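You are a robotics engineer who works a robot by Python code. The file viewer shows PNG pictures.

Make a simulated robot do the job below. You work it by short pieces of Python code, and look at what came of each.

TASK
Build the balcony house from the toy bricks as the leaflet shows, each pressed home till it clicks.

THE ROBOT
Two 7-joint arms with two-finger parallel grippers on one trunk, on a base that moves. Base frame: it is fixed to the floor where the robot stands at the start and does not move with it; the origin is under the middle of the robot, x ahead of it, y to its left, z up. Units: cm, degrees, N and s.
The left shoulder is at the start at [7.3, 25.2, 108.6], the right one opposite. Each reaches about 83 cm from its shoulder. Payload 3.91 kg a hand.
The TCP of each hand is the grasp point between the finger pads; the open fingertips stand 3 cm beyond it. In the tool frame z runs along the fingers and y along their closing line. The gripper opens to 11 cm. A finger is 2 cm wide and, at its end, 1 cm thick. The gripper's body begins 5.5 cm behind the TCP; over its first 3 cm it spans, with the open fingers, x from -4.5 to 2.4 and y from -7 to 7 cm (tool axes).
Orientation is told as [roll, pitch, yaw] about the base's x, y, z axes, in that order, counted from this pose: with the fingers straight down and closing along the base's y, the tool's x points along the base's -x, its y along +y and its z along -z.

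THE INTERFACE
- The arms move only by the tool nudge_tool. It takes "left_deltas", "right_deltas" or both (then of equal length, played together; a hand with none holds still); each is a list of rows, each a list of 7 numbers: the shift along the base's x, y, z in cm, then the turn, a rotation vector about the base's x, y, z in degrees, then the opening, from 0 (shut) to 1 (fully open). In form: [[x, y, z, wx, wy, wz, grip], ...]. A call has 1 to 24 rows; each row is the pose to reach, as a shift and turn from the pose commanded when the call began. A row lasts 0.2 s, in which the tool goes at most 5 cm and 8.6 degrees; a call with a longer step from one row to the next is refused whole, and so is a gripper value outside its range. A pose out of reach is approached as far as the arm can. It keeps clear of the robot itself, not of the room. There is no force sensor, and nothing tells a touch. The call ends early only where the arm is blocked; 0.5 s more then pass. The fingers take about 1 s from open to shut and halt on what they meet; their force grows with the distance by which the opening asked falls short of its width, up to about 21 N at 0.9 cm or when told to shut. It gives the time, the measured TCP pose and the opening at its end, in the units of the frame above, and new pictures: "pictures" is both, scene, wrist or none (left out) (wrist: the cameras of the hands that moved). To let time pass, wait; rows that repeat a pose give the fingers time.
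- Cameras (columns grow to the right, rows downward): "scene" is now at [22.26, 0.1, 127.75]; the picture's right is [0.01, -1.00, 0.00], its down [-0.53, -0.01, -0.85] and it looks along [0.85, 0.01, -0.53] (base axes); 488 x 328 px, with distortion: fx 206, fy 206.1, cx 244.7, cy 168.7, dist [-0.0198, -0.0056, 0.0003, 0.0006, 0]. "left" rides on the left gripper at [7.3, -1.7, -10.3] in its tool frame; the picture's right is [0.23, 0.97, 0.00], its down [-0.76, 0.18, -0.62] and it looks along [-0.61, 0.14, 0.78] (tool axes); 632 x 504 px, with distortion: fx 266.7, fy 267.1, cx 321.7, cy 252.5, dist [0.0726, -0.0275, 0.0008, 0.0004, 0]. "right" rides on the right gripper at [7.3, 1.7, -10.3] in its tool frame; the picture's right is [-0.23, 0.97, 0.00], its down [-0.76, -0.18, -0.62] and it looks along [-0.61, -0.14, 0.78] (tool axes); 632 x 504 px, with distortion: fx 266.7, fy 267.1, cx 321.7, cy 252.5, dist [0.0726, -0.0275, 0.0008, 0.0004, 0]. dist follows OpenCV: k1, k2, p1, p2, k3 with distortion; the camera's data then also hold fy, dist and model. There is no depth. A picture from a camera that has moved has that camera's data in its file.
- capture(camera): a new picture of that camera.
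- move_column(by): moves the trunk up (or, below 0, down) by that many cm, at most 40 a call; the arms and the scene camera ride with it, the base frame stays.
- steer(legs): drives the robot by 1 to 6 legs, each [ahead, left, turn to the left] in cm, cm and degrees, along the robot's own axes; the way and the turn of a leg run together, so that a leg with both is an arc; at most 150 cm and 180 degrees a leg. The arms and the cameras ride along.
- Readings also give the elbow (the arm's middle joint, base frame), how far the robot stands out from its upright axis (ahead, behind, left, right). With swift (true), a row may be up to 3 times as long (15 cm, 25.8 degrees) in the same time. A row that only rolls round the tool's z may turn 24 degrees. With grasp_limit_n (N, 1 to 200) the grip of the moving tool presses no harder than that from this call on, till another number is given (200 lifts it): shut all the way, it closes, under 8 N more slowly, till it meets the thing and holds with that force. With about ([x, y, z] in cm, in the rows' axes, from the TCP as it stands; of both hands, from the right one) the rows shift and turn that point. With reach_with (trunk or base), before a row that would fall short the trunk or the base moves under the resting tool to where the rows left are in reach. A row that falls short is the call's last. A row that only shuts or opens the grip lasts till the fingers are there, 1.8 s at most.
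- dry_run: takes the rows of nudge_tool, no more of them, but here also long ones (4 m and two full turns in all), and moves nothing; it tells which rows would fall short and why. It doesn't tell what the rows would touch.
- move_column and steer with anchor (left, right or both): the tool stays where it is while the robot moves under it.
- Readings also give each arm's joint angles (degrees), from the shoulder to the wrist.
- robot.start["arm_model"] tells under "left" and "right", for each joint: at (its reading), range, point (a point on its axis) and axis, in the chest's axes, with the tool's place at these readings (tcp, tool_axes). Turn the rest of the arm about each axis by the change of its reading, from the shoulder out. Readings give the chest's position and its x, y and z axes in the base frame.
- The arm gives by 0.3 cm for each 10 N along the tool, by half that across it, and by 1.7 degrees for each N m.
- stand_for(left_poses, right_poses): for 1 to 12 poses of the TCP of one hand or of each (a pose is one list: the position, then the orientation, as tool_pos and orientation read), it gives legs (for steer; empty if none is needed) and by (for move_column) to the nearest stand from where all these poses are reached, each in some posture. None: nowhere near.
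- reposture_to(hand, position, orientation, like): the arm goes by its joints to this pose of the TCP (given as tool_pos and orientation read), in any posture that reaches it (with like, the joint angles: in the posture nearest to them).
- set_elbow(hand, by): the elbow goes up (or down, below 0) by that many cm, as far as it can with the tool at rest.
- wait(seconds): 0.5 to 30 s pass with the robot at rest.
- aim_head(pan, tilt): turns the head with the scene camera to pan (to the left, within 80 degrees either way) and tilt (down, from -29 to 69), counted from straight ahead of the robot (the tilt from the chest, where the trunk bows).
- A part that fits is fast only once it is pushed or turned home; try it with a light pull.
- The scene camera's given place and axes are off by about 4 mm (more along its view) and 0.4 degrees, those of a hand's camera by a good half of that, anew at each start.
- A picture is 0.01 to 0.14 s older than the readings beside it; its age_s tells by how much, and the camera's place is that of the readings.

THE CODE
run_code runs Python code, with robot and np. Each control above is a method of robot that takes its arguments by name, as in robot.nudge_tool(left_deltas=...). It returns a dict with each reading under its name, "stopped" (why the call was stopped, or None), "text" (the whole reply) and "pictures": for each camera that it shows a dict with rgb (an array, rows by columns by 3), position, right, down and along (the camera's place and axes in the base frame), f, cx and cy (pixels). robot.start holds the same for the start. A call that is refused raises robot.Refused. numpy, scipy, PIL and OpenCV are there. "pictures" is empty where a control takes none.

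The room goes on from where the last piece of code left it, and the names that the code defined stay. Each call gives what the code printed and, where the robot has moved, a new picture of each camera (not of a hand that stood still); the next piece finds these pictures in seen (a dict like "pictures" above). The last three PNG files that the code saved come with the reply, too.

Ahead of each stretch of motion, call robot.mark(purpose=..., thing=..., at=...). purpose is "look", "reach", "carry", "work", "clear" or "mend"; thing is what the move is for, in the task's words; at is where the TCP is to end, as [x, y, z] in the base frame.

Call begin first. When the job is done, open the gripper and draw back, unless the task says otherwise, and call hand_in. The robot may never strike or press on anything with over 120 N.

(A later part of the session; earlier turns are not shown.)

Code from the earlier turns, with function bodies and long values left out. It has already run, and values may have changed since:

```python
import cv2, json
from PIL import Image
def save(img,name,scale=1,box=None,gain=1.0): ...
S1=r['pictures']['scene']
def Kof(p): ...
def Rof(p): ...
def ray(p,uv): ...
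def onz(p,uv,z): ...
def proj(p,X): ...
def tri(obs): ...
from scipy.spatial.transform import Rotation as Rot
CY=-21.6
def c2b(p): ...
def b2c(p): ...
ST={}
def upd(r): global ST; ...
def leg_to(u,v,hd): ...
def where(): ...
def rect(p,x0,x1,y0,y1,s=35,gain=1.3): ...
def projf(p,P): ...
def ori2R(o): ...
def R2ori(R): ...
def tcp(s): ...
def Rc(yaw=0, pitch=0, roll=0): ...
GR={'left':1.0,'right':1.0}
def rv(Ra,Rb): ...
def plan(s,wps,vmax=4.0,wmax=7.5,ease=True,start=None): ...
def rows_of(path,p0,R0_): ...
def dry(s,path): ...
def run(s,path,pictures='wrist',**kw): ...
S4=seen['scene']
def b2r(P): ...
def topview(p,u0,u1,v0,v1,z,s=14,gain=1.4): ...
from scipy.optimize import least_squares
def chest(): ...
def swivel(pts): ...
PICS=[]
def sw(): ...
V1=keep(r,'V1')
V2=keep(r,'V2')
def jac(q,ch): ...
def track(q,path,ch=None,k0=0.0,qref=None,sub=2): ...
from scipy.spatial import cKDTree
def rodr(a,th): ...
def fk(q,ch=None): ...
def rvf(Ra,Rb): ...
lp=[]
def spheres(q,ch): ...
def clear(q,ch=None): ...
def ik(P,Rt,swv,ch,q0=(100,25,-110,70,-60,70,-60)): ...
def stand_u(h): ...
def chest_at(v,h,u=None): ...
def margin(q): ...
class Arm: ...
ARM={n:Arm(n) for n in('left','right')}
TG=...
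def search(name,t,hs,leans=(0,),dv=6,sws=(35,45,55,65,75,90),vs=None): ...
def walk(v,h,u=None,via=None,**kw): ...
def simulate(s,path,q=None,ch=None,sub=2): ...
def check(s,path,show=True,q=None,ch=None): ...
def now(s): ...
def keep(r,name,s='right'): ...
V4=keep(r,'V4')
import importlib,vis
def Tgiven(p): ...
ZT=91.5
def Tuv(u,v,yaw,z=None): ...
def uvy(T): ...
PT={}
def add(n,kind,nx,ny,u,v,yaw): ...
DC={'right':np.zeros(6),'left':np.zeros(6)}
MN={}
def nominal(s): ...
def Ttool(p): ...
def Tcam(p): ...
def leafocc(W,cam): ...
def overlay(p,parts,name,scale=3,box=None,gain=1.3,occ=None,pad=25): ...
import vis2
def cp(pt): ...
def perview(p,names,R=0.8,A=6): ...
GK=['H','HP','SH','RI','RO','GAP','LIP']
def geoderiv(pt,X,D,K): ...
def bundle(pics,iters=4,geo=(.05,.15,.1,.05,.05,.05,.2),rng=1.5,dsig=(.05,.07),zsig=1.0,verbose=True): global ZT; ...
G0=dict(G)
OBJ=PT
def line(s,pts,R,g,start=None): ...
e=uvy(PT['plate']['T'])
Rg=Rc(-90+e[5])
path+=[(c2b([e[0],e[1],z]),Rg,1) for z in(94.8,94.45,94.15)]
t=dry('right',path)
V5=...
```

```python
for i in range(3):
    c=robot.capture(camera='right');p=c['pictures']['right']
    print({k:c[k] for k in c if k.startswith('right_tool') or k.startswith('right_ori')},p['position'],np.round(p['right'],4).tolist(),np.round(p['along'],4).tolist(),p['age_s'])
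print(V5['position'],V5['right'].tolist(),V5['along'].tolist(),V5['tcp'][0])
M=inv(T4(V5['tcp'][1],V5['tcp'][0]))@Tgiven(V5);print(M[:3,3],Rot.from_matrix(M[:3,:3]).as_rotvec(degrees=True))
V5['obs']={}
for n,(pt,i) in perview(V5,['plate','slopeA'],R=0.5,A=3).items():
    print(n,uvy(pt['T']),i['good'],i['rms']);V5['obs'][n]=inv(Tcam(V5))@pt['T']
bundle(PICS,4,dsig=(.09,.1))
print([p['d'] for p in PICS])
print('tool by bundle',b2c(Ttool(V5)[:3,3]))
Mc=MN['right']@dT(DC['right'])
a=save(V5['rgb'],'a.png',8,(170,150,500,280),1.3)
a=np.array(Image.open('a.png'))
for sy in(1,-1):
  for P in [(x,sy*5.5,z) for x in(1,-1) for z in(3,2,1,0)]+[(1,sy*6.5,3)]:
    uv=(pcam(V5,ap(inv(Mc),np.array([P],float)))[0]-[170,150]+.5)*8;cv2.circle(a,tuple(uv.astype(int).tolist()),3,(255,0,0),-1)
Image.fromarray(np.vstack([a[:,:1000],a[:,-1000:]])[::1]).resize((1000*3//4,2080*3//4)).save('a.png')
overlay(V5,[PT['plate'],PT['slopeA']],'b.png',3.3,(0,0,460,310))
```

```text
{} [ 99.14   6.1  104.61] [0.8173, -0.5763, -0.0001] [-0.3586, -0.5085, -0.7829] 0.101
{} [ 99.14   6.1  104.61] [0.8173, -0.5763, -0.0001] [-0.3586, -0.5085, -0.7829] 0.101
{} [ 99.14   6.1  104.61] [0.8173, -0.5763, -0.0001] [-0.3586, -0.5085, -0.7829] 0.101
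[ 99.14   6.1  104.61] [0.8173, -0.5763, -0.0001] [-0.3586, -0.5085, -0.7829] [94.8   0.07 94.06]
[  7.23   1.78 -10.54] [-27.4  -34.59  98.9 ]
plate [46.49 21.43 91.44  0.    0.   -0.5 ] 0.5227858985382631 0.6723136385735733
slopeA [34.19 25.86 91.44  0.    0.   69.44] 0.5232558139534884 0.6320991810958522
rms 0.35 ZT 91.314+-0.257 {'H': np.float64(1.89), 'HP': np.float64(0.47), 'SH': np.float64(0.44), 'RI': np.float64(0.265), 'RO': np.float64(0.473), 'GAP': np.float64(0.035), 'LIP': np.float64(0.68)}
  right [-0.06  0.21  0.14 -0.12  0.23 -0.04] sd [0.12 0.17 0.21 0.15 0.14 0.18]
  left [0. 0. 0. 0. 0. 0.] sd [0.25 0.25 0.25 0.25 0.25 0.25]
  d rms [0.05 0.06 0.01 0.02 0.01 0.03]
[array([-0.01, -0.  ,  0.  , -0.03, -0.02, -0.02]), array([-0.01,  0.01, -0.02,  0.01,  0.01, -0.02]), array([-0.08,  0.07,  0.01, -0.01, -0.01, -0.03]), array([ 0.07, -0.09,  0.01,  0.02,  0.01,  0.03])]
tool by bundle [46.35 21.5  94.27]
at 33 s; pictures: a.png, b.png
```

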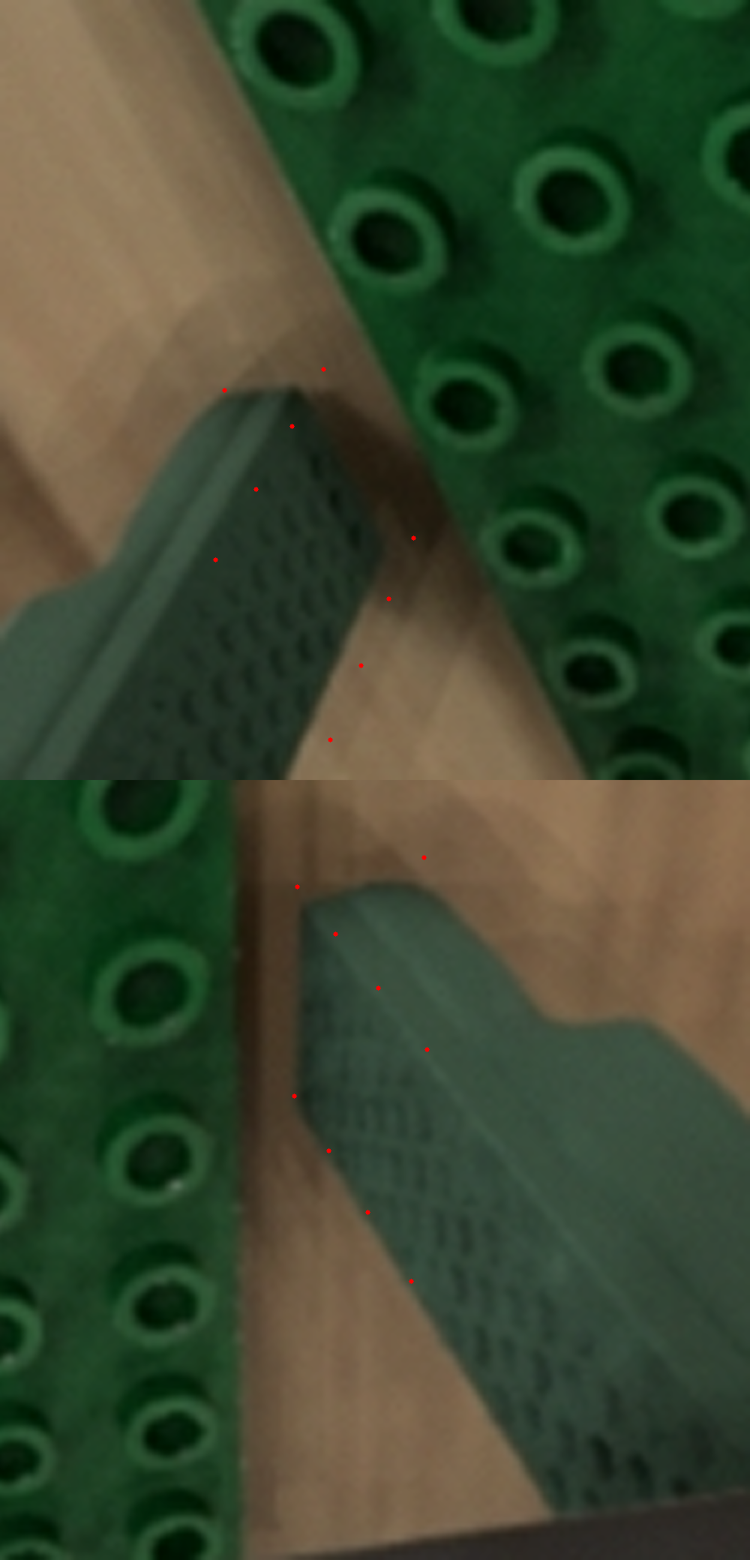

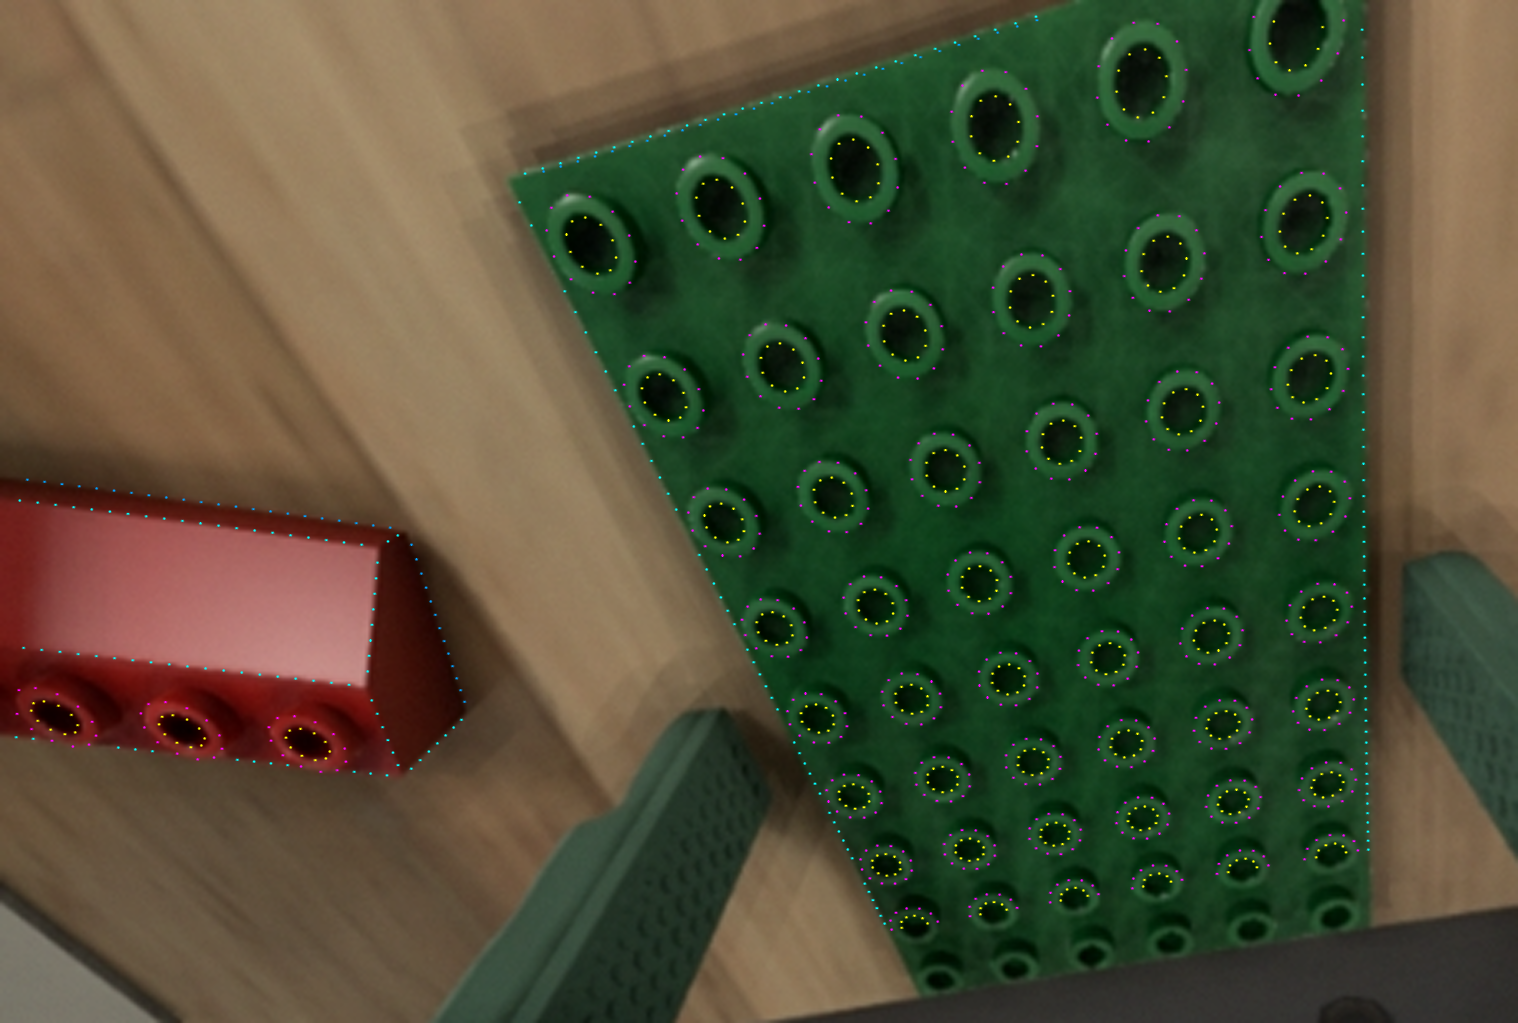

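```python
uvf=np.array([(218.8,214.2),(233.2,240.8),(425.0,170.8),(424.3,203.2)])
def fingerfit(p,uvf,Mc,gap):
    def Pf(w): return np.array([(w,-gap/2,3),(-w,-gap/2,3),(w,gap/2,3),(-w,gap/2,3)])
    f=lambda x:(pcam(p,ap(inv(Mc),Pf(x[3])+x[:3]))-uvf).ravel()
    s=least_squares(f,[0,0,0,1.]);return s.x,s.fun
x,res=fingerfit(V5,uvf,Mc,11.0);print(x,res)
print('camera in tool by fingers',Mc[:3,3]-x[:3],' bundle',Mc[:3,3])
hcam=Tcam(V5)[2,3]-ZT;print('cam height',hcam,'tip height',hcam-(3-(Mc[2,3]-x[2])))
def rel(s,ds,g=None,w=(0,0,0),pictures='wrist',**kw):
    rows=[[*map(float,d),*map(float,w),float(GR[s] if g is None else g)] for d in ds]
    if pictures: kw['pictures']=pictures
    r=upd(robot.nudge_tool(**{s+'_deltas':rows},**kw))
    if g is not None: GR[s]=g
    return r
r=rel('right',[(0,0,-0.25),(0,0,-0.42)]);now('right');V6=keep(r,'V6')
pt=cp(PT['plate']);Tc=Tcam(V6);M,s=coarse(V6,Tc,Ttool(V6),[pt],[pt],None,0.4,1.5);pt['T']=M@pt['T']
i=refine(V6,Tc,Ttool(V6),[pt],[pt],None,[1,1,1,.3,.3,3]);print(i['good'],i['rms'],i['sd'],'cam in plate',(inv(pt['T'])@Tc)[:3,3])
pt=cp(PT['plate']);Tc=Tcam(V5);i=refine(V5,Tc,Ttool(V5),[pt],[pt],None,[1,1,1,.3,.3,3]);print(i['good'],i['rms'],i['sd'],'cam in plate',(inv(pt['T'])@Tc)[:3,3])
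```

```text
[ 0.14 -0.1  -0.47  0.91] [ 0.07  0.65  0.12  0.26 -0.17 -0.55 -0.01 -0.26]
camera in tool by fingers [ 7.08  1.69 -9.89]  bundle [  7.22   1.59 -10.35]
cam height 13.310554921160417 tip height 0.422182727839866
t 33.3 right tcp [46.37 21.52 93.97] rpy [  0.    0.1 -90.3] gap 10.99 q [ 104.7   50.7 -125.3   69.8  -74.4   63.   -37.1] swivel 62 leaflet 10.2 wall 7.1
0.8355321020228672 0.4900683132194013 [0.   0.   0.01 0.11 0.13 0.04] cam in plate [ 1.51  7.11 13.08]
0.8318815331010453 0.48299031386830893 [0.   0.   0.01 0.11 0.13 0.05] cam in plate [ 1.53  7.19 13.29]
at 33 s; pictures: scene
```

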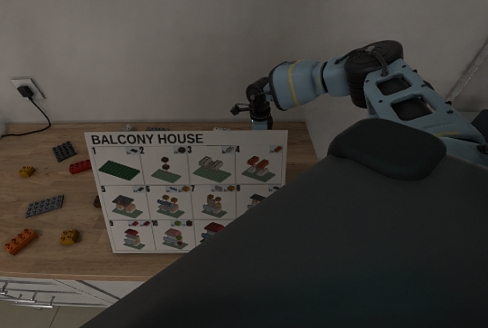

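```python
r=rel('right',[(0,0,0.15)]*4,g=8.3/11);now('right');V7=keep(r,'V7')
robot.mark(purpose="carry",thing="green base plate",at=list(c2b([18,102,94])))
r=rel('right',[(0,0,0.3),(0,0,0.9),(0,0,1.5)]);now('right');V8=keep(r,'V8')
for p in(V7,V8):
    pt=cp(PT['plate']);pt['T']=Tcam(p)@V5['obs']['plate'];Tc=Tcam(p)
    M,s=coarse(p,Tc,Ttool(p),[pt],[pt],None,0.6,1.5);pt['T']=M@pt['T']
    i=refine(p,Tc,Ttool(p),[pt],[pt],None,[1,1,1,2,2,3],rngs=(4,3,2,1.5));print(i['good'],i['rms'],'cam in plate',(inv(pt['T'])@Tc)[:3,3],uvy(pt['T']))
```

```text
t 34.2 right tcp [46.43 21.54 93.97] rpy [ -0.1  -0.1 -90.6] gap 9.47 q [ 104.7   50.6 -125.3   69.9  -74.5   63.2  -36.9] swivel 62 leaflet 10.2 wall 7.2
t 35.3 right tcp [46.35 21.63 95.29] rpy [ -0.1   0.1 -90.4] gap 9.47 q [ 104.6   52.4 -121.2   71.3  -77.3   66.1  -36. ] swivel 66 leaflet 10.6 wall 7.0
0.8246869409660107 0.5271752400599095 cam in plate [ 1.7   7.17 13.1 ] [46.23 21.52 91.26 -0.1   0.05 -0.66]
0.8267857142857142 0.524614990215133 cam in plate [ 1.69  7.18 13.1 ] [46.33 21.47 92.57  0.07  0.08 -0.61]
at 35 s; pictures: scene, right
```

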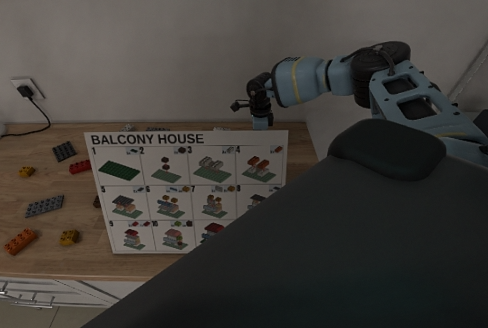

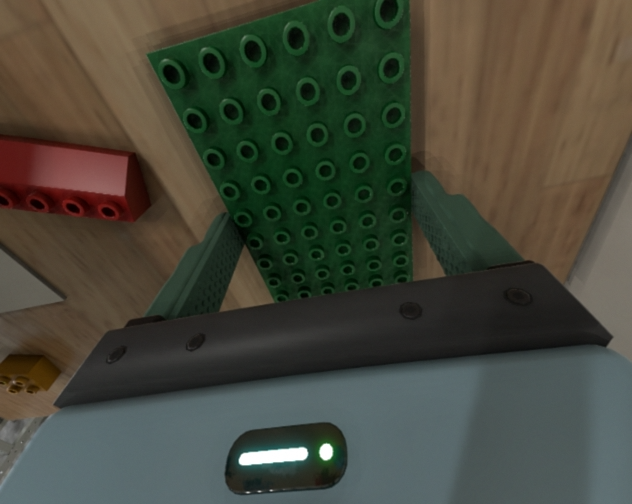

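```python
# tool pose: mean of the TCP reading and the pose implied by the camera's data
MN['right']=T4(MN['right'][:3,:3],np.array([7.3,1.7,-10.3]))
def Ttool0(p):
    A_=Tgiven(p)@inv(MN[p['side']]);B=T4(p['tcp'][1],p['tcp'][0])
    Rm=Rot.from_matrix([A_[:3,:3],B[:3,:3]]).mean().as_matrix()
    return T4(Rm,0.5*(Tgiven(p)[:3,3]-Rm@MN[p['side']][:3,3]+B[:3,3]))
def Ttool(p):
    if 'T0' not in p: p['T0']=Ttool0(p)
    return p['T0']@dT(p.get('d',np.zeros(6)))
# priors from touch and grip: camera's place in the tool frame
CPRI={'right':(np.array([7.15,1.70,-10.10]),np.array([.1,.02,.02]))}
import inspect
src=open('/workdir/bundle.py','w');src.close()
_b=bundle
def bundle(pics,iters=4,geo=(.02,.02,.03,.05,.05,.05,.2),rng=1.5,dsig=(.055,.07),zsig=1.0,verbose=True):
    global ZT
    keys=sorted({k for p in pics for k in p['obs']});sides=['right','left']
    nk=len(keys);o_g=13;o_k=20;o_p=o_k+3*nk;N=o_p+6*len(pics)
    for it in range(iters):
        Hh=np.zeros((N,N));b=np.zeros(N);stat=[]
        for ip,p in enumerate(pics):
            s=p['side'];Tc=Tcam(p);Tt=Ttool(p);Mc=MN[s]@dT(DC[s])
            for k,Tco in p['obs'].items():
                pt=OBJ[k]
                if it>0: Tco=inv(Tc)@pt['T']
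                tmp=dict(pt,T=Tc@Tco);X,D,K=visible(p,Tc,Tt,tmp,[tmp],leafocc)
                if len(X)<10: continue
                t,n,w,off=measure(p,Tco,X,D,K,rng)
                w=w/(1+(off/(0.4*rng))**2)*min(1,150/len(X))**0.5*0.25
                f=lambda T,X=X:((pcam(p,ap(T,X))-t)*n).sum(1)
                T0=inv(Tc)@pt['T'];r=f(T0);J=[];idx=[];e=1e-3
                for j in range(6):
                    d=np.eye(6)[j]*e;J.append((f(inv(dT(d))@T0)-r)/e);idx.append(6*sides.index(s)+j)
                J.append((f(T0@dT([0,0,e,0,0,0]))-r)/e);idx.append(12)
                Jg=geoderiv(pt,X,D,K)
                for j in range(7): J.append((f(T0,X+Jg[:,:,j]*e)-r)/e);idx.append(o_g+j)
                for m,j in enumerate((0,1,5)): J.append((f(T0@dT(np.eye(6)[j]*e))-r)/e);idx.append(o_k+3*keys.index(k)+m)
                for j in range(6): J.append((f(inv(Tt@dT(np.eye(6)[j]*e)@Mc)@pt['T'])-r)/e);idx.append(o_p+6*ip+j)
                J=np.array(J).T;Hh[np.ix_(idx,idx)]+=J.T@(J*w[:,None]);b[idx]+=J.T@(w*r);stat.append(((w*r*r).sum(),w.sum()))
        for s,(m,sg) in CPRI.items():
            o=6*sides.index(s);J=MN[s][:3,:3]/sg[:,None];r=((MN[s]@dT(DC[s]))[:3,3]-m)/sg
            Hh[o:o+3,o:o+3]+=J.T@J;b[o:o+3]+=J.T@r
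        sig=np.r_[[.25]*3,[.25]*3,[.25]*3,[.25]*3,zsig,geo,np.tile([3,3,20],nk),np.tile([dsig[0]]*3+[dsig[1]]*3,len(pics))]
        cur=np.r_[DC['right'],DC['left'],0,[G[k]-G0[k] for k in GK],np.zeros(3*nk),np.concatenate([p.get('d',np.zeros(6)) for p in pics])]
        Hh+=np.diag(1/sig**2);dx=-np.linalg.solve(Hh,b+cur/sig**2)
        DC['right']=DC['right']+dx[:6];DC['left']=DC['left']+dx[6:12];ZT+=dx[12]
        for j,k in enumerate(GK): G[k]+=dx[o_g+j]
        for j,k in enumerate(keys):
            d=dx[o_k+3*j:o_k+3*j+3];OBJ[k]['T']=OBJ[k]['T']@dT([d[0],d[1],0,0,0,d[2]])
        for pt in OBJ.values():
            if not pt.get('off'): pt['T'][2,3]=ZT
        for ip,p in enumerate(pics): p['d']=p.get('d',np.zeros(6))+dx[o_p+6*ip:o_p+6*ip+6]
        stat=np.array(stat)
    sd=np.sqrt(np.diag(np.linalg.inv(Hh)))
    for p in pics:
        for k in p['obs']: p['obs'][k]=inv(Tcam(p))@OBJ[k]['T']
    if verbose:
        print('rms %.2f ZT %.3f+-%.3f'%(np.sqrt(stat[:,0].sum()/stat[:,1].sum()),ZT,sd[12]),{k:round(float(G[k]),3) for k in GK})
        for j,s in enumerate(sides):
            if s in MN: print(' ',s,DC[s],'sd',sd[6*j:6*j+6],'cam in tool',(MN[s]@dT(DC[s]))[:3,3])
        print('  d rms',np.sqrt(np.mean([p['d']**2 for p in pics],0)))
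V6['obs']={'plate':inv(Tcam(V6))@perview(V6,['plate'],R=0.5,A=1.5)['plate'][0]['T']}
for p in PICS: p['d']=np.zeros(6)
CAL=[p for p in PICS if p.get('obs')]
bundle(CAL,5)
for n in PT: print(n,uvy(PT[n]['T'])[[0,1,5]],end='; ')
def walkcheck(legs_uvh,qs=None,n=14):
    x,y,h=ST['robot x, y, heading'];u0,v0=b2c([x,y,0])[:2];h0=h-CY;out={}
    for s in('left','right'):
        q=np.array(ST[s+'_joint angles'] if not qs or s not in qs else qs[s]);cs=[];pos=[];a0=np.array([u0,v0,h0])
        for tgt in legs_uvh:
            tgt=np.array(tgt,float);dth=np.radians(tgt[2]-a0[2])
            for a in np.linspace(0,1,n):
                if abs(dth)>1e-3:
                    zc=complex(*(tgt[:2]-a0[:2]))*(np.exp(1j*dth*a)-1)/(np.exp(1j*dth)-1);uvv=a0[:2]+[zc.real,zc.imag]
                else: uvv=a0[:2]+(tgt[:2]-a0[:2])*a
                hh=a0[2]+a*(tgt[2]-a0[2]);ch=chest_at(uvv[1],hh,uvv[0]);c,w=ARM[s].clear(q[None],*ch);cs.append((c[0],w[0],stand_u(hh)+4.6-uvv[0]));pos.append(b2c(ARM[s].fk(q[None],*ch)[0][0]))
            a0=tgt
        out[s]=np.min(cs,0);print('  walk',s,'leaflet %.1f wall %.1f legs %.1f'%tuple(out[s]),'tcp end',pos[-1])
    return out
path=plan('right',[(c2b([45.5,23,103]),Rc(-88),None),(c2b([43,30,111]),Rc(-60),None)])
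print();c,w,qs=check('right',path);print(dry('right',path))
walkcheck([(-21,97,18)],{'right':qs[-1]});print(stand_u(18))
```

```text
rms 0.34 ZT 90.963+-0.052 {'H': 1.899, 'HP': 0.497, 'SH': 0.454, 'RI': 0.276, 'RO': 0.468, 'GAP': 0.028, 'LIP': 0.672}
  right [ 0.03 -0.    0.25 -0.05  0.33 -0.16] sd [0.03 0.06 0.05 0.11 0.09 0.14] cam in tool [  7.14   1.7  -10.1 ]
  d rms [0.02 0.04 0.02 0.02 0.01 0.02]
plate [46.54 21.61 -0.28]; brownA [21.15 69.28  5.55]; brownB [ 31.14  43.12 -53.87]; whiteA [ 30.48  68.71 -18.08]; whiteB [54.97 74.65 69.96]; orangeA [ 8.  85.7 63. ]; orangeB [41.34 42.76  2.16]; grayA [19.84 86.62 21.68]; grayB [54.48 62.08 -5.67]; blue [41.83 67.03 32.2 ]; yelA [ 9.5 73.  12. ]; yelB [43.48 81.49 22.23]; yelC [ 33.06 101.51  -0.5 ]; yelD [ 15.68  10.78 -15.18]; window [ 52.14  35.33 -10.64]; dark [ 42.2  95.  -48. ]; red [35.15 83.11 25.98]; slopeA [34.04 25.96 68.98]; slopeB [26.85  7.78 97.43]; round [47.23 53.52 19.42]; lime [  4.5 101.7   0. ]; 
rows 7 leaflet 10.8 (row 0) wall 7.3 margin [ 52.  69.  26.  67.  87.  32. 116.] end q [ 118.   46. -115.   75.  -74.   83.  -56.] swivel 73
every row is in reach
  walk left leaflet 47.5 wall 56.3 legs 4.1 tcp end [ -3.5  155.75 125.98]
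  walk right leaflet 7.3 wall 9.7 legs 4.1 tcp end [ 41.76  78.68 110.95]
-18.888325809178063
at 35 s; pictures: scene
```

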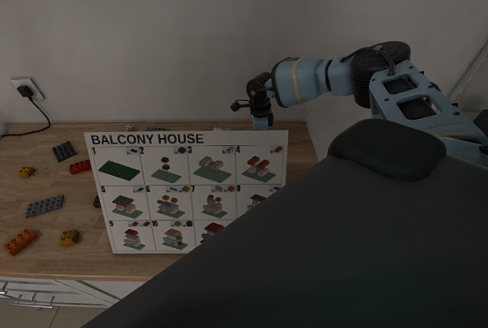

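```python
robot.mark(purpose="carry",thing="green base plate",at=list(c2b([18.5,102,94])))
r=run('right',path,pictures=None);now('right')
r=walk(97,18,-20.5);where();now('right')
S6=r['pictures']['scene'];save(S6['rgb'],'a.png',3,None,1.7)
w=[(c2b([24,97,104]),Rc(-8),None),(c2b([18.5,102,97]),Rc(0.6),None)]
path=plan('right',w,vmax=3.5,wmax=7);check('right',path);print(dry('right',path))
```

```text
t 37.0 right tcp [ 43.12  30.12 111.14] rpy [ -0.1  -0.2 -60.1] gap 9.47 q [ 118.3   45.3 -114.8   74.3  -74.1   83.9  -56.5] swivel 74 leaflet 12.3 wall 9.7
t 42.9 base uv [-20.02  97.44] hd 17.3 out [60.5, 28.0, 63.0, 54.3] trunk [-50.7, 0.7]
  left tcp [ -1.63 156.27 126.1 ] ori [-0.2, 0.0, -79.3] gap 11.02 elbow [-31.57 152.32 138.14] q [2.5, 111.3, 21.3, 97.7, 113.4, -100.8, -59.7]
  right tcp [ 42.74  78.61 111.12] ori [-0.1, -0.2, -102.9] gap 9.47 elbow [ 18.15  60.06 132.78] q [118.3, 45.3, -114.8, 74.4, -74.1, 83.8, -56.3]
t 42.9 right tcp [ 42.74  78.61 111.12] rpy [ -0.1  -0.2 -81.3] gap 9.47 q [ 118.3   45.3 -114.8   74.4  -74.1   83.8  -56.3] swivel 73 leaflet 9.0 wall 10.4
rows 15 leaflet 8.9 (row 8) wall 11.3 margin [51. 45. 32. 35. 73. 32. 91.] end q [ 105.   22. -114.  109.  -91.   67.  -78.] swivel 71
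every row is in reach
at 43 s; pictures: scene, right, left, a.png
```

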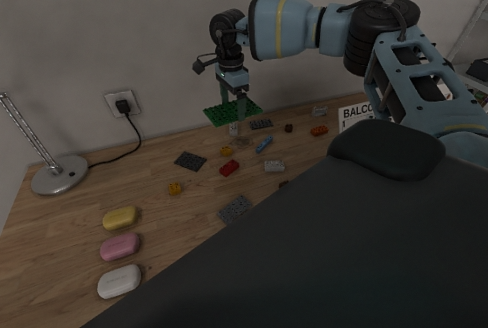

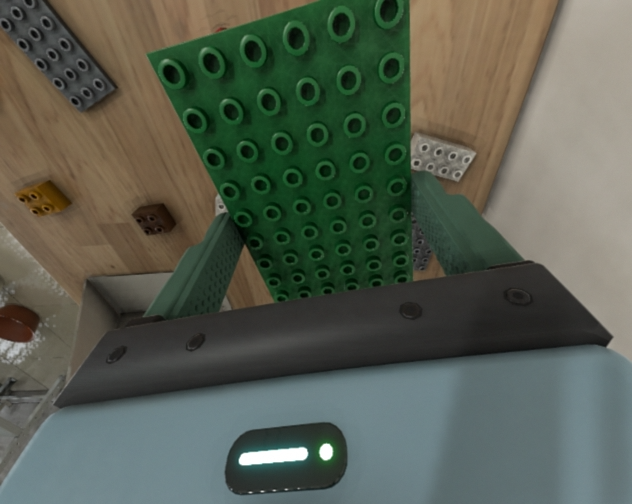

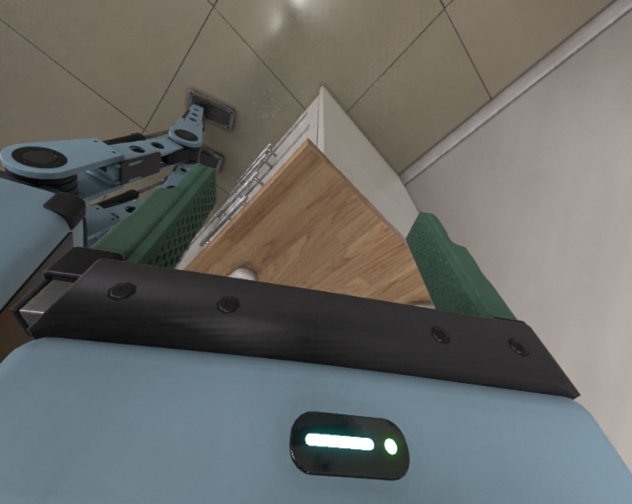

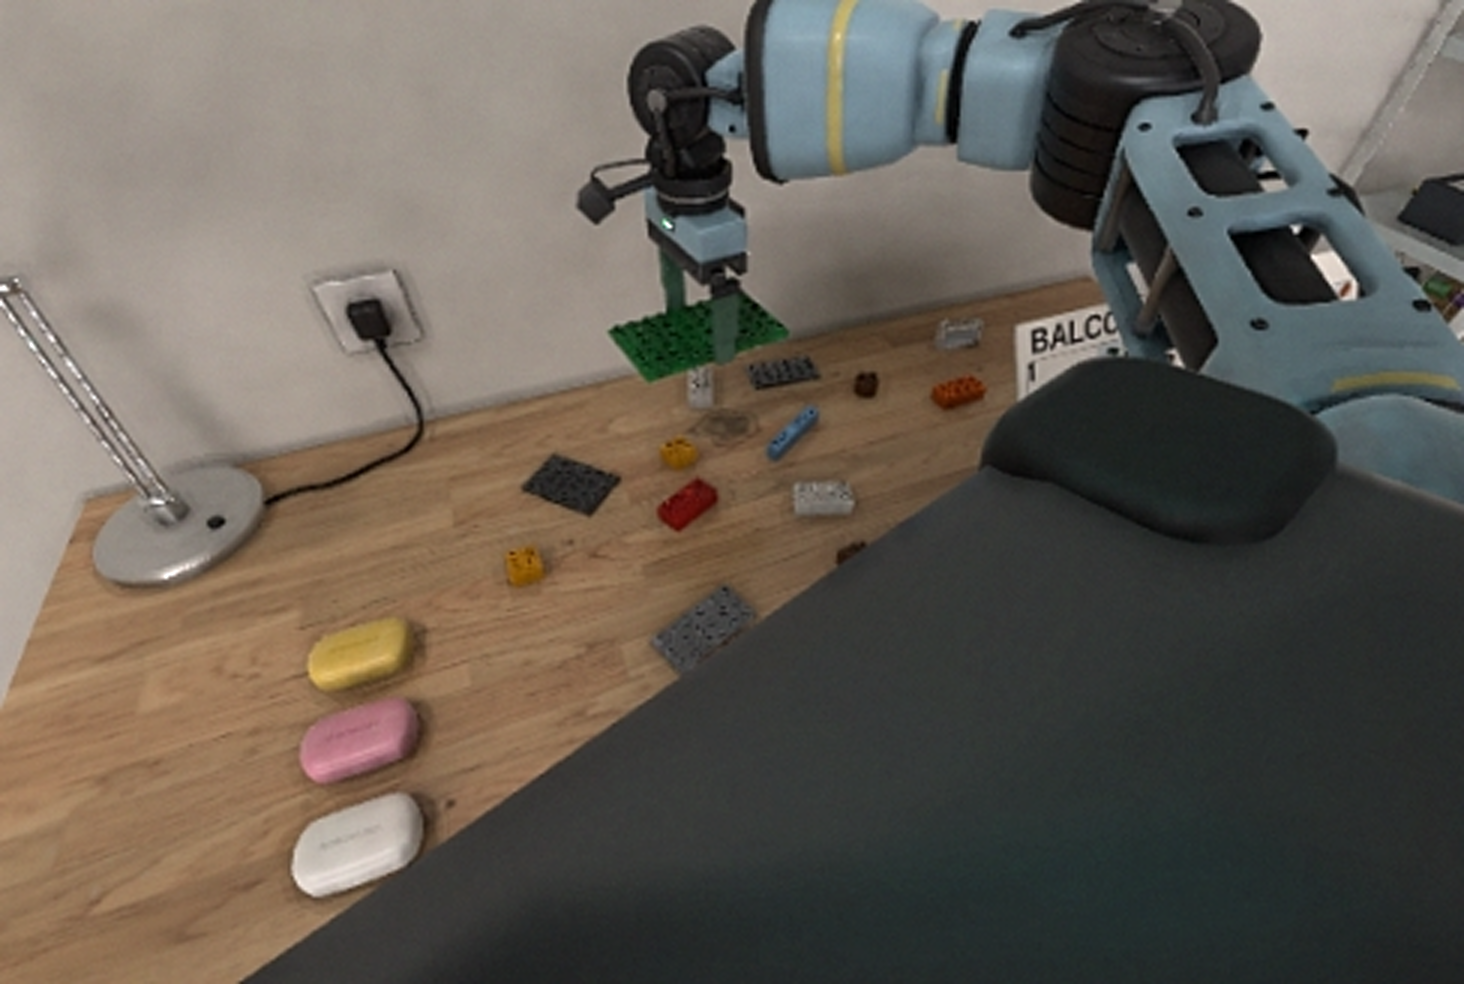

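```python
def cap(s,name):
    return keep(robot.capture(camera=s),name,s)
V9=cap('right','V9')
w=[(c2b([24,97,104]),Rc(-8),None),(c2b([18.5,102,97.5]),Rc(0.5),None),(c2b([18.5,102,95]),Rc(0.5),None)]
path=plan('right',w,vmax=3.5,wmax=7)+[(c2b([18.5,102,z]),Rc(0.5),GR['right']) for z in(94.4,94.05,93.92)]
robot.mark(purpose="carry",thing="green base plate",at=list(path[-1][0]))
r=run('right',path);now('right');V10=keep(r,'V10')
def onzp(p,uv,z):
    Tc=Tcam(p);q=dict(p,position=Tc[:3,3],right=Tc[:3,0],down=Tc[:3,1],along=Tc[:3,2]);return b2c(onz(q,uv,z))
print('back edge',onzp(V9,[(551,0),(516,110),(486,200)],ZT),onzp(V4,np.array([(1297,0),(1252,240),(1205,470)])/2.4,ZT))
save(V9['rgb'],'a.png',4,(380,0,632,260),1.2)
pt=cp(PT['plate']);pt['T']=Tcam(V10)@V5['obs']['plate']@dT([0,0,0.2,0,0,0]);Tc=Tcam(V10)
M,s=coarse(V10,Tc,Ttool(V10),[pt],[pt],None,0.6,1.5);pt['T']=M@pt['T']
i=refine(V10,Tc,Ttool(V10),[pt],[pt],None,[1,1,1,2,2,3],rngs=(4,3,2,1.5));print(i['good'],i['rms'],'cam in plate',(inv(pt['T'])@Tc)[:3,3],uvy(pt['T']))
```

```text
t 46.8 right tcp [ 18.51 101.89  94.07] rpy [0.  0.2 0.4] gap 9.47 q [ 101.7   21.2 -115.3  106.6  -94.2   65.9  -77.7] swivel 72 leaflet 9.7 wall 32.5
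back edge [[61.9  86.41 90.96]
 [62.13 78.4  90.96]
 [62.38 68.52 90.96]] [[62.35 29.24 90.96]
 [62.46 23.16 90.96]
 [62.57 14.51 90.96]]
0.916595744680851 0.40248198564047305 cam in plate [ 1.66  7.17 13.14] [ 18.49 101.9   91.02   0.26   0.1   90.41]
at 47 s; pictures: scene, right, a.png
```

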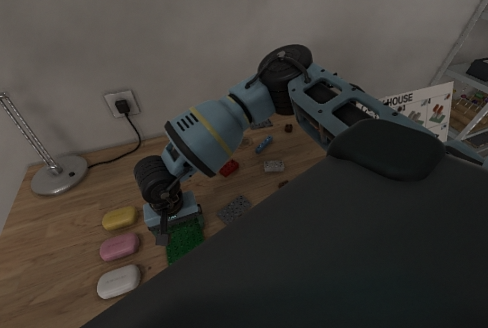

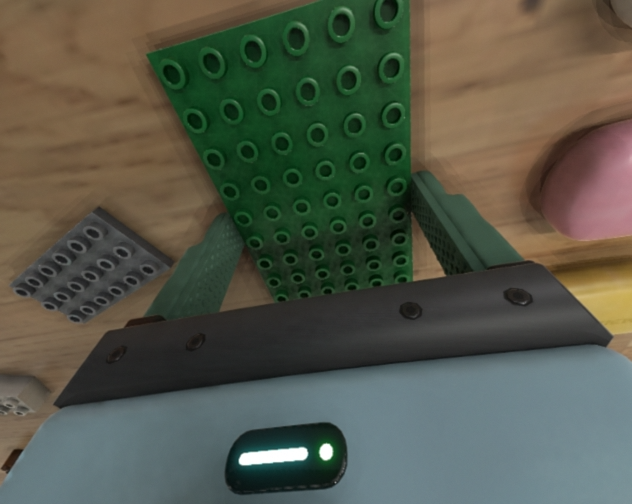

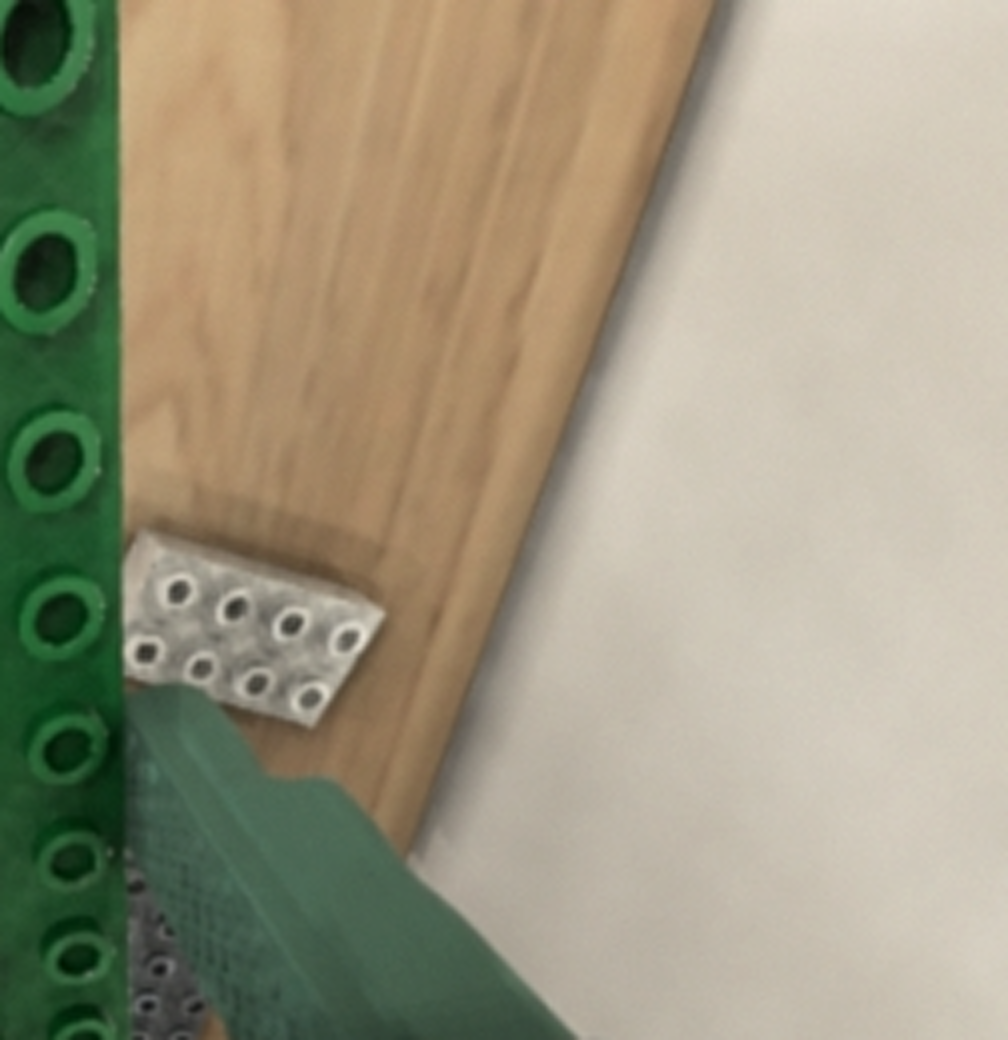

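```python
def r2b(P):
    x,y,h=ST['robot x, y, heading']
    return Rot.from_euler('z',h,degrees=True).apply(np.array(P,float))+[x,y,0]
def hd(): return ST['robot x, y, heading'][2]-CY
def run2(pl,pr,pictures=None,**kw):
    n=max(len(pl),len(pr));pl=pl+[pl[-1]]*(n-len(pl));pr=pr+[pr[-1]]*(n-len(pr))
    st={'left':tcp('left'),'right':tcp('right')};k=int(np.ceil(n/24))
    for j,ch in enumerate(np.array_split(np.arange(n),k)):
        a=dict(kw)
        for s,pa_ in(('left',pl),('right',pr)):
            seg=[pa_[i] for i in ch];a[s+'_deltas']=rows_of(seg,*st[s]);st[s]=seg[-1][:2];GR[s]=seg[-1][2]
        if j==k-1 and pictures: a['pictures']=pictures
        r=upd(robot.nudge_tool(**a))
        if r.get('stopped'): print(r['text']);break
    return r
WALL=62.2
p0,R0t=tcp('right')
pr=[(p0,R0t,1.0)]
GR['right']=1.0
pr+=plan('right',[(p0+[0,0,5],R0t,1),(r2b([32,-42,126]),Rc(hd(),20),1)])
pl=plan('left',[(r2b([38,22,114]),Rc(hd()+25),0.6)])
c,w,qr=check('right',pr);c,w,ql=check('left',pl);t1=dry('right',pr);t2=dry('left',pl);print(t1,t2)
if 'every row' in t1 and 'every row' in t2:
    robot.mark(purpose="clear",thing="green base plate",at=list(pr[-1][0]))
    r=run2(pl,pr,pictures='wrist');now('right');now('left')
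    W1=keep(r,'W1','left');V11=keep(r,'V11','right')
    r=upd(robot.aim_head(pan=12,tilt=38));S7=r['pictures']['scene'];save(S7['rgb'],'a.png',3,None,1.7)
```

```text
rows 16 leaflet 8.2 (row 14) wall 33.9 margin [27. 44. 32. 14. 70. 12. 31.] end q [ 143.   87.  -97.  125.  -79.  103. -141.] swivel 109
rows 15 leaflet 62.3 (row 14) wall 44.8 margin [ 41.  -2. 115.  25.  35.  16.  96.] end q [-25. 149.  32. 119. 128. -56.  76.] swivel 42
every row is in reach every row is in reach
t 50.5 right tcp [ 22.89  66.93 125.84] rpy [  0.  -20.2  17.4] gap 10.96 q [ 142.6   87.7  -96.5  125.6  -79.2  103.1 -141. ] swivel 110 leaflet 8.1 wall 35.5
t 50.5 left tcp [  9.78 129.7  114.03] rpy [ 0.2  0.1 42.1] gap 6.7 q [-29.8 142.4  40.2 118.7 120.9 -63.6  81.1] swivel 52 leaflet 62.2 wall 44.8
at 52 s; pictures: scene, right, left, a.png
```

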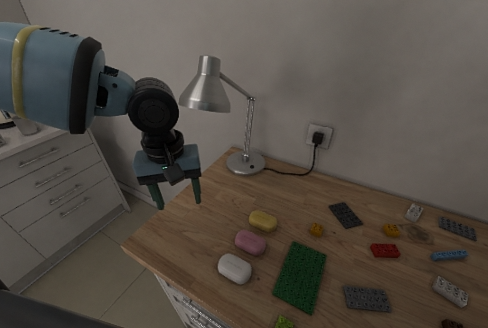

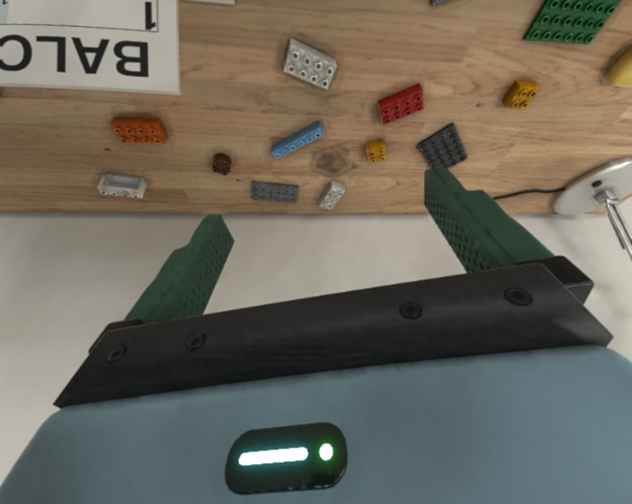

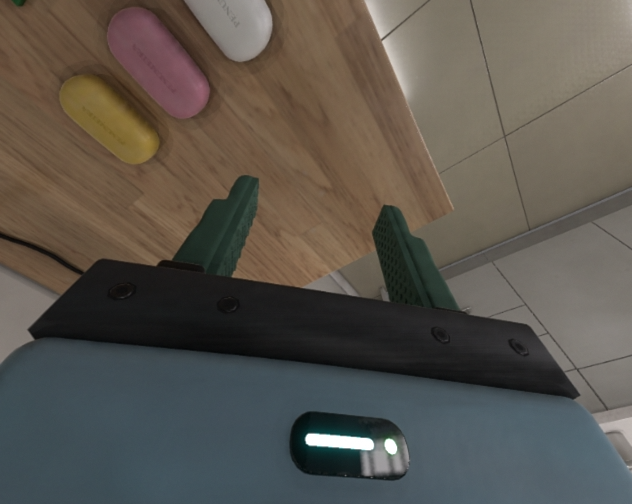

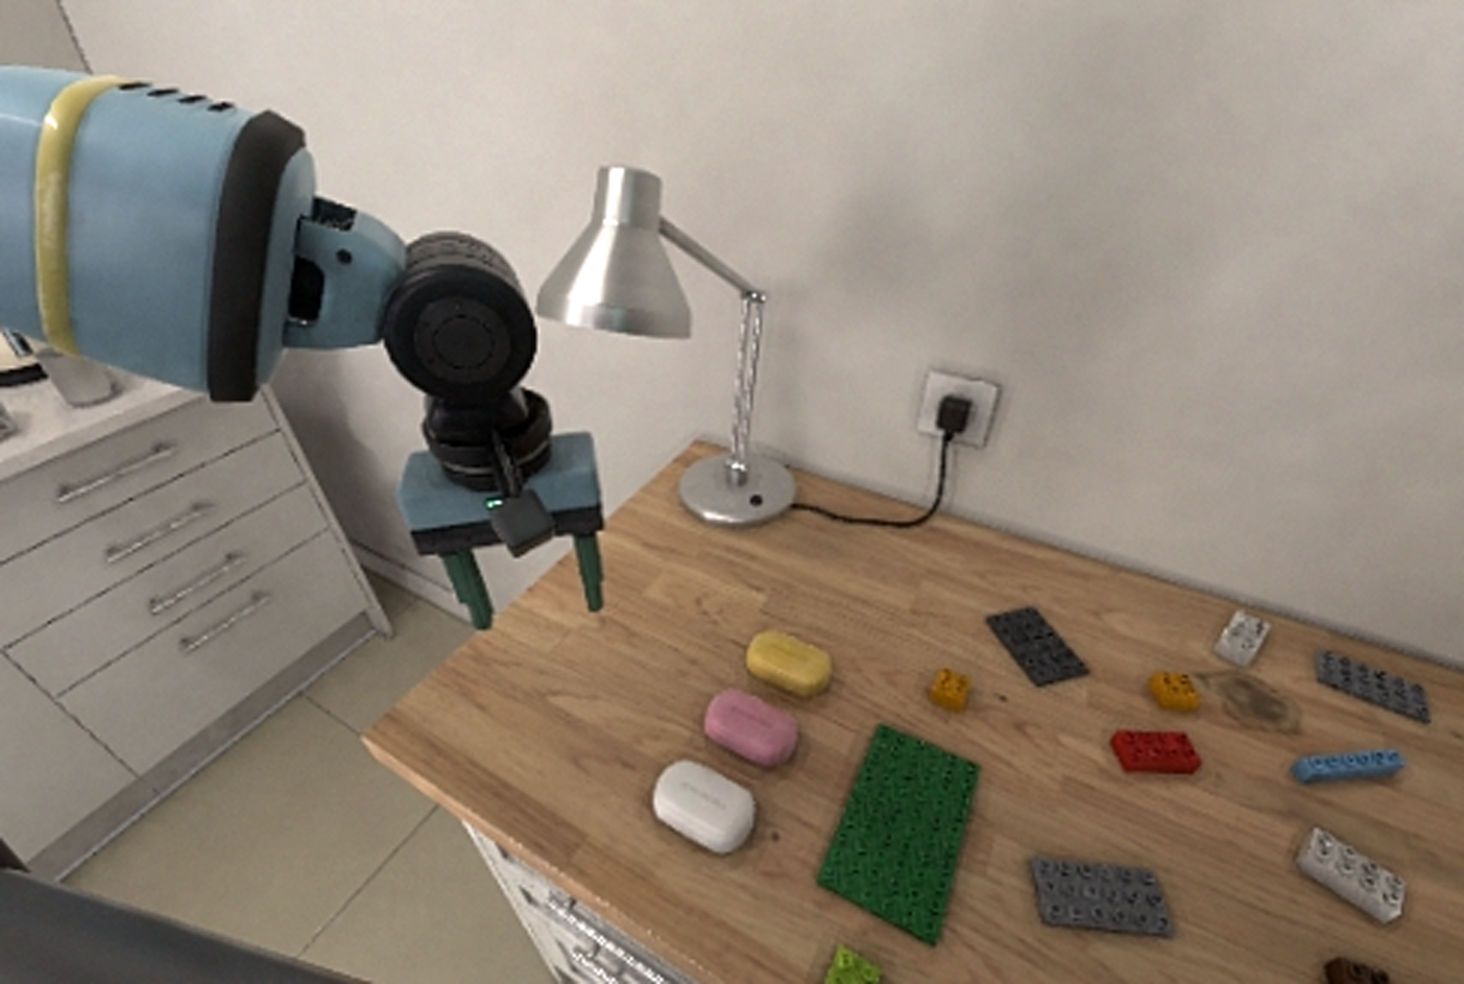

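```python
lt=tri([(S1,(635/3,80/3)),(S7,(630/3,168/3))]);lj=tri([(S1,(737/3,172/3)),(S7,(755/3,297/3)),(S4,(82/3,314/3))]);lr=tri([(S1,(627/3,146/3)),(S7,(613/3,315/3))])
print(b2c(lt[0]),lt[1],b2c(lj[0]),lj[1],b2c(lr[0]),lr[1]);print('rim radius',np.linalg.norm(lr[0]-S7['position'])*np.arccos(ray(S7,(538/3,305/3))[0]@ray(S7,(690/3,325/3))[0])/2)
lp2=list(lp)
for a in np.linspace(0,1,8):
    for th in np.linspace(0,6.28,24): lp2.append(lr[0]+(lt[0]-lr[0])*a+(8.3-5*min(1,a*1.6))*np.array([np.cos(th),np.sin(th),0]))
for a in np.linspace(0,1,20): lp2+= [lt[0]+(lj[0]-lt[0])*a, lj[0]+(c2b([51,131,93])-lj[0])*a]
LT=cKDTree(np.array(lp2))
def gyaw(n):
    return uvy(PT[n]['T'])[5]
TG2={}
for n,t in TG.items():
    if n in PT:
        e=uvy(PT[n]['T']);y=e[5];ys=[y]
        if n.startswith(('brown','yel','lime','round')) or n in('blue','window'): ys=[y,y+90]
        if n=='dark': ys=[y+90]
        TG2[n]=(e[0],e[1],t[2]-0.5,ys)
TG2['site']=(19,102,96,[0]);del TG2['plate']
for n in['site','brownA','brownB','whiteA','whiteB','orangeA','orangeB','grayA','grayB','blue','window','slopeA','round','dark','lime']:
    print(n)
    for br,q0,sws in(('std',[100,25,-110,70,110,-70,100],(40,50,60,75,90)),('flip',[-45,135,40,80,110,-70,100],(0,15,30,45,60,75))):
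        ARM['left'].q0=q0
        o=search('left',TG2[n],(-10,-35,-55,-80),sws=sws)
        o=o[(o[:,8]>90)==(br=='flip')]
        for h in(-10,-35,-55,-80):
            oo=o[(o[:,0]==h)]
            if len(oo):
                b={v:oo[oo[:,1]==v][:,5].max() for v in np.unique(oo[:,1])}
                g=' '.join('%d:%.0f'%(v,min(c,9)) for v,c in b.items() if c>=2 and v>=24 and v<=114)
                if g: print('   ',br,h,g)
```

```text
[ 32.99 135.86 135.72] [array([ 0.2, -0.6]), array([-0.4,  1.5])] [ 56.86 136.77 118.33] [array([-0.1,  0. ]), array([-0.1,  0. ]), array([ 0.2, -0.1])] [ 31.11 137.81 124.18] [array([ 0.3, -0.4]), array([-0.5,  1.1])]
rim radius 6.644513968869958
site
    std -10 66:9 72:9 78:9 84:8 90:9 96:9 102:9 108:9 114:9
    std -35 84:7 90:2 108:4 114:4
    flip -10 42:9 48:9 54:9 60:9 66:9 72:9 78:9 84:9
    flip -35 42:9 48:9 54:9 60:9 66:9 72:9 78:9 84:9 90:9 96:7
    flip -55 42:9 48:9 54:9 60:9 66:9 72:9 102:9 108:9 114:6
brownA
    std -10 24:3 30:3 36:3 42:4 48:4 54:4 60:5 66:5 72:5 78:5 84:5 90:4
    std -35 48:4 54:4 60:5 66:5 72:5 78:5 84:5 90:5 96:5 102:5
    std -55 66:5 72:5 78:5 84:5 90:5 96:5 102:5 108:5
    std -80 84:5 90:4 96:4 102:5 108:5 114:5
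    flip -10 24:3 30:3 36:4 42:4 48:4
    flip -35 24:3 30:3 36:4 42:4 48:5 54:5 60:5 66:5
    flip -55 24:3 30:3 36:3 42:4 48:5 66:5 72:5 78:5 84:5
    flip -80 48:4 84:4 90:4 96:4 102:5 108:5
brownB
    std -35 48:2
    std -55 48:3 54:3 60:3 66:3 72:2
    std -80 66:5 72:5 78:5 84:4 90:2
    flip -35 36:2 42:2
    flip -55 24:3 30:3 36:3 42:3 48:3 54:3 60:3
    flip -80 24:3 30:4 36:4 42:4 48:5 54:5 60:5 66:5 72:5 78:4 84:3
whiteA
    std -10 24:4 30:6 36:7 42:7 48:7 54:7 60:7 66:8 72:8 78:8 84:7
    std -35 48:7 54:8 60:8 66:8 72:8 78:8 84:8 90:8 96:8
    std -55 66:8 72:8 78:8 84:8 90:8 96:8 102:8 108:8
    std -80 84:8 90:8 96:8 102:8 108:8 114:8
    flip -10 24:4 30:5 36:7 42:7 48:7
    flip -35 24:4 30:5 36:7 42:7 48:7 54:8 60:8 66:8
    flip -55 24:2 30:4 36:6 42:7 48:7 54:8 60:8 66:8 72:8 78:8 84:8 90:8
    flip -80 48:6 54:7 60:8 66:8 72:8 78:8 84:8 90:8 96:8 102:8 108:8
whiteB
    std -35 48:9 54:9 60:9
    std -55 60:9 66:9 72:9 78:9 84:9
    std -80 90:9 96:9 102:9
    flip -55 42:4 48:8 54:9 60:9 66:9 72:9
    flip -80 42:2 48:5 54:7 60:9 66:9 72:9 78:9 84:9 90:9 96:9
orangeA
    std -10 48:9 78:9 84:9 90:9 96:9 102:9 108:9
    std -35 90:9 96:9 102:9 108:9 114:9
    std -55 96:9 102:9 108:9 114:9
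    std -80 108:9 114:9
    flip -10 24:9 30:9 36:9 42:9 48:9
    flip -35 24:9 30:9 36:9 42:9
    flip -55 42:9 48:9
    flip -80 108:9 114:9
orangeB
    std -10 24:2 30:3 36:3
    std -35 30:5 36:4 42:6 48:6 54:5 60:3
    std -55 42:2 48:5 54:6 60:7 66:7 72:3
    std -80 60:3 66:6 72:8 78:9 84:8
    flip -35 24:7 30:7 36:7 42:7
    flip -55 24:9 30:9 36:9 42:9 48:9 54:8
    flip -80 24:9 30:9 36:9 42:9 48:9 54:9 60:9 66:9 72:9 78:9
grayA
    std -10 42:9 48:9 54:9 60:9 66:9 72:9 78:9 84:9 90:9 96:9 102:9 108:9
    std -35 66:9 72:9 78:9 84:9 90:9 96:9 102:9 108:9 114:9
    std -55 84:9 90:9 96:9 102:9 108:9 114:9
    std -80 102:9 108:9 114:9
    flip -10 24:9 30:9 36:9 42:9 48:9 54:9 60:9 66:9
    flip -35 24:9 30:9 36:9 42:9 48:9 54:9 60:9 66:9 72:9 78:9 84:9
    flip -55 24:9 30:9 36:9 42:9 48:9 54:9 60:9 84:9 90:9 96:9 102:9
    flip -80 66:9 102:9 108:9 114:9
grayB
    std -35 42:3 48:5 54:6
    std -55 42:3 48:6 54:8 60:9 66:9 72:9
    std -80 78:9 84:9 90:9
    flip -55 30:3 36:4 42:5 48:6 54:8 60:9
    flip -80 30:3 36:5 42:6 48:6 54:7 60:8 66:9 72:9 78:9 84:9
blue
    std -10 24:3 30:5 36:8 42:9 48:9 54:9 60:9 66:9 72:9
    std -35 24:3 30:6 36:9 42:9 48:9 54:9 60:9 66:9 72:9 78:9 84:9
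    std -55 54:9 60:9 66:9 72:9 78:9 84:9 90:9 96:9
    std -80 84:9 90:9 96:9 102:9 108:9
    flip -35 24:6 30:7 36:9 42:9 48:9 54:9 60:9
    flip -55 24:6 30:8 36:9 42:9 48:9 54:9 60:9 66:9 72:9 78:9
    flip -80 24:4 30:7 36:8 42:9 48:9 54:9 60:9 66:9 72:9 78:9 84:9 90:9 96:9 102:9
window
    std -35 24:3 30:2
    std -55 30:3 36:3 42:3
    std -80 60:2 66:2
    flip -55 24:8 30:7 36:7 42:5
    flip -80 24:8 30:8 36:8 42:8 48:7 54:7 60:6
slopeA
    std -35 24:3 30:3 36:3 42:2
    std -55 36:4 42:4 48:4 54:3
    std -80 60:3 66:4 72:2
    flip -35 24:4
    flip -55 24:4 30:4 36:4 42:4 48:4
    flip -80 24:4 30:4 36:4 42:4 48:4 54:4 60:4 66:4
round
    std -35 24:3 30:4 36:5 42:7 48:8 54:9 60:8
    std -55 42:3 48:6 54:9 60:9 66:9 72:9
    std -80 72:9 78:9 84:9 90:9
    flip -35 24:8 30:9 36:9 42:8
    flip -55 24:9 30:9 36:9 42:9 48:9 54:9 60:9 66:9
    flip -80 24:8 30:8 36:9 42:9 48:9 54:9 60:9 66:9 72:9 78:9 84:9
dark
    std -10 42:9 48:9 54:9 60:9 66:9 72:9 78:9 84:9 90:9 96:9
    std -35 48:9 54:9 60:9 66:9 72:9 78:9 84:9 90:9 96:9 102:8 108:9 114:9
    std -55 84:8 90:5 96:3 102:5 108:4 114:5
    flip -35 42:9 48:9 54:9 60:9 66:9 72:9 78:9 84:9 90:9
    flip -55 42:9 48:9 54:9 60:9 66:9 72:9 78:9 84:9 90:9 96:9 102:9 108:9
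    flip -80 48:8 54:9 60:9 66:9 72:9 78:9 84:9 90:9 96:9 102:9 108:9 114:9
lime
    std -10 96:9 102:9 108:9 114:9
    std -35 108:9 114:9
    std -55 114:9
    flip -10 42:9 48:9 54:9 60:9
    flip -35 42:9 48:9 54:9 60:9
at 52 s; pictures: none, as the robot has not moved
```

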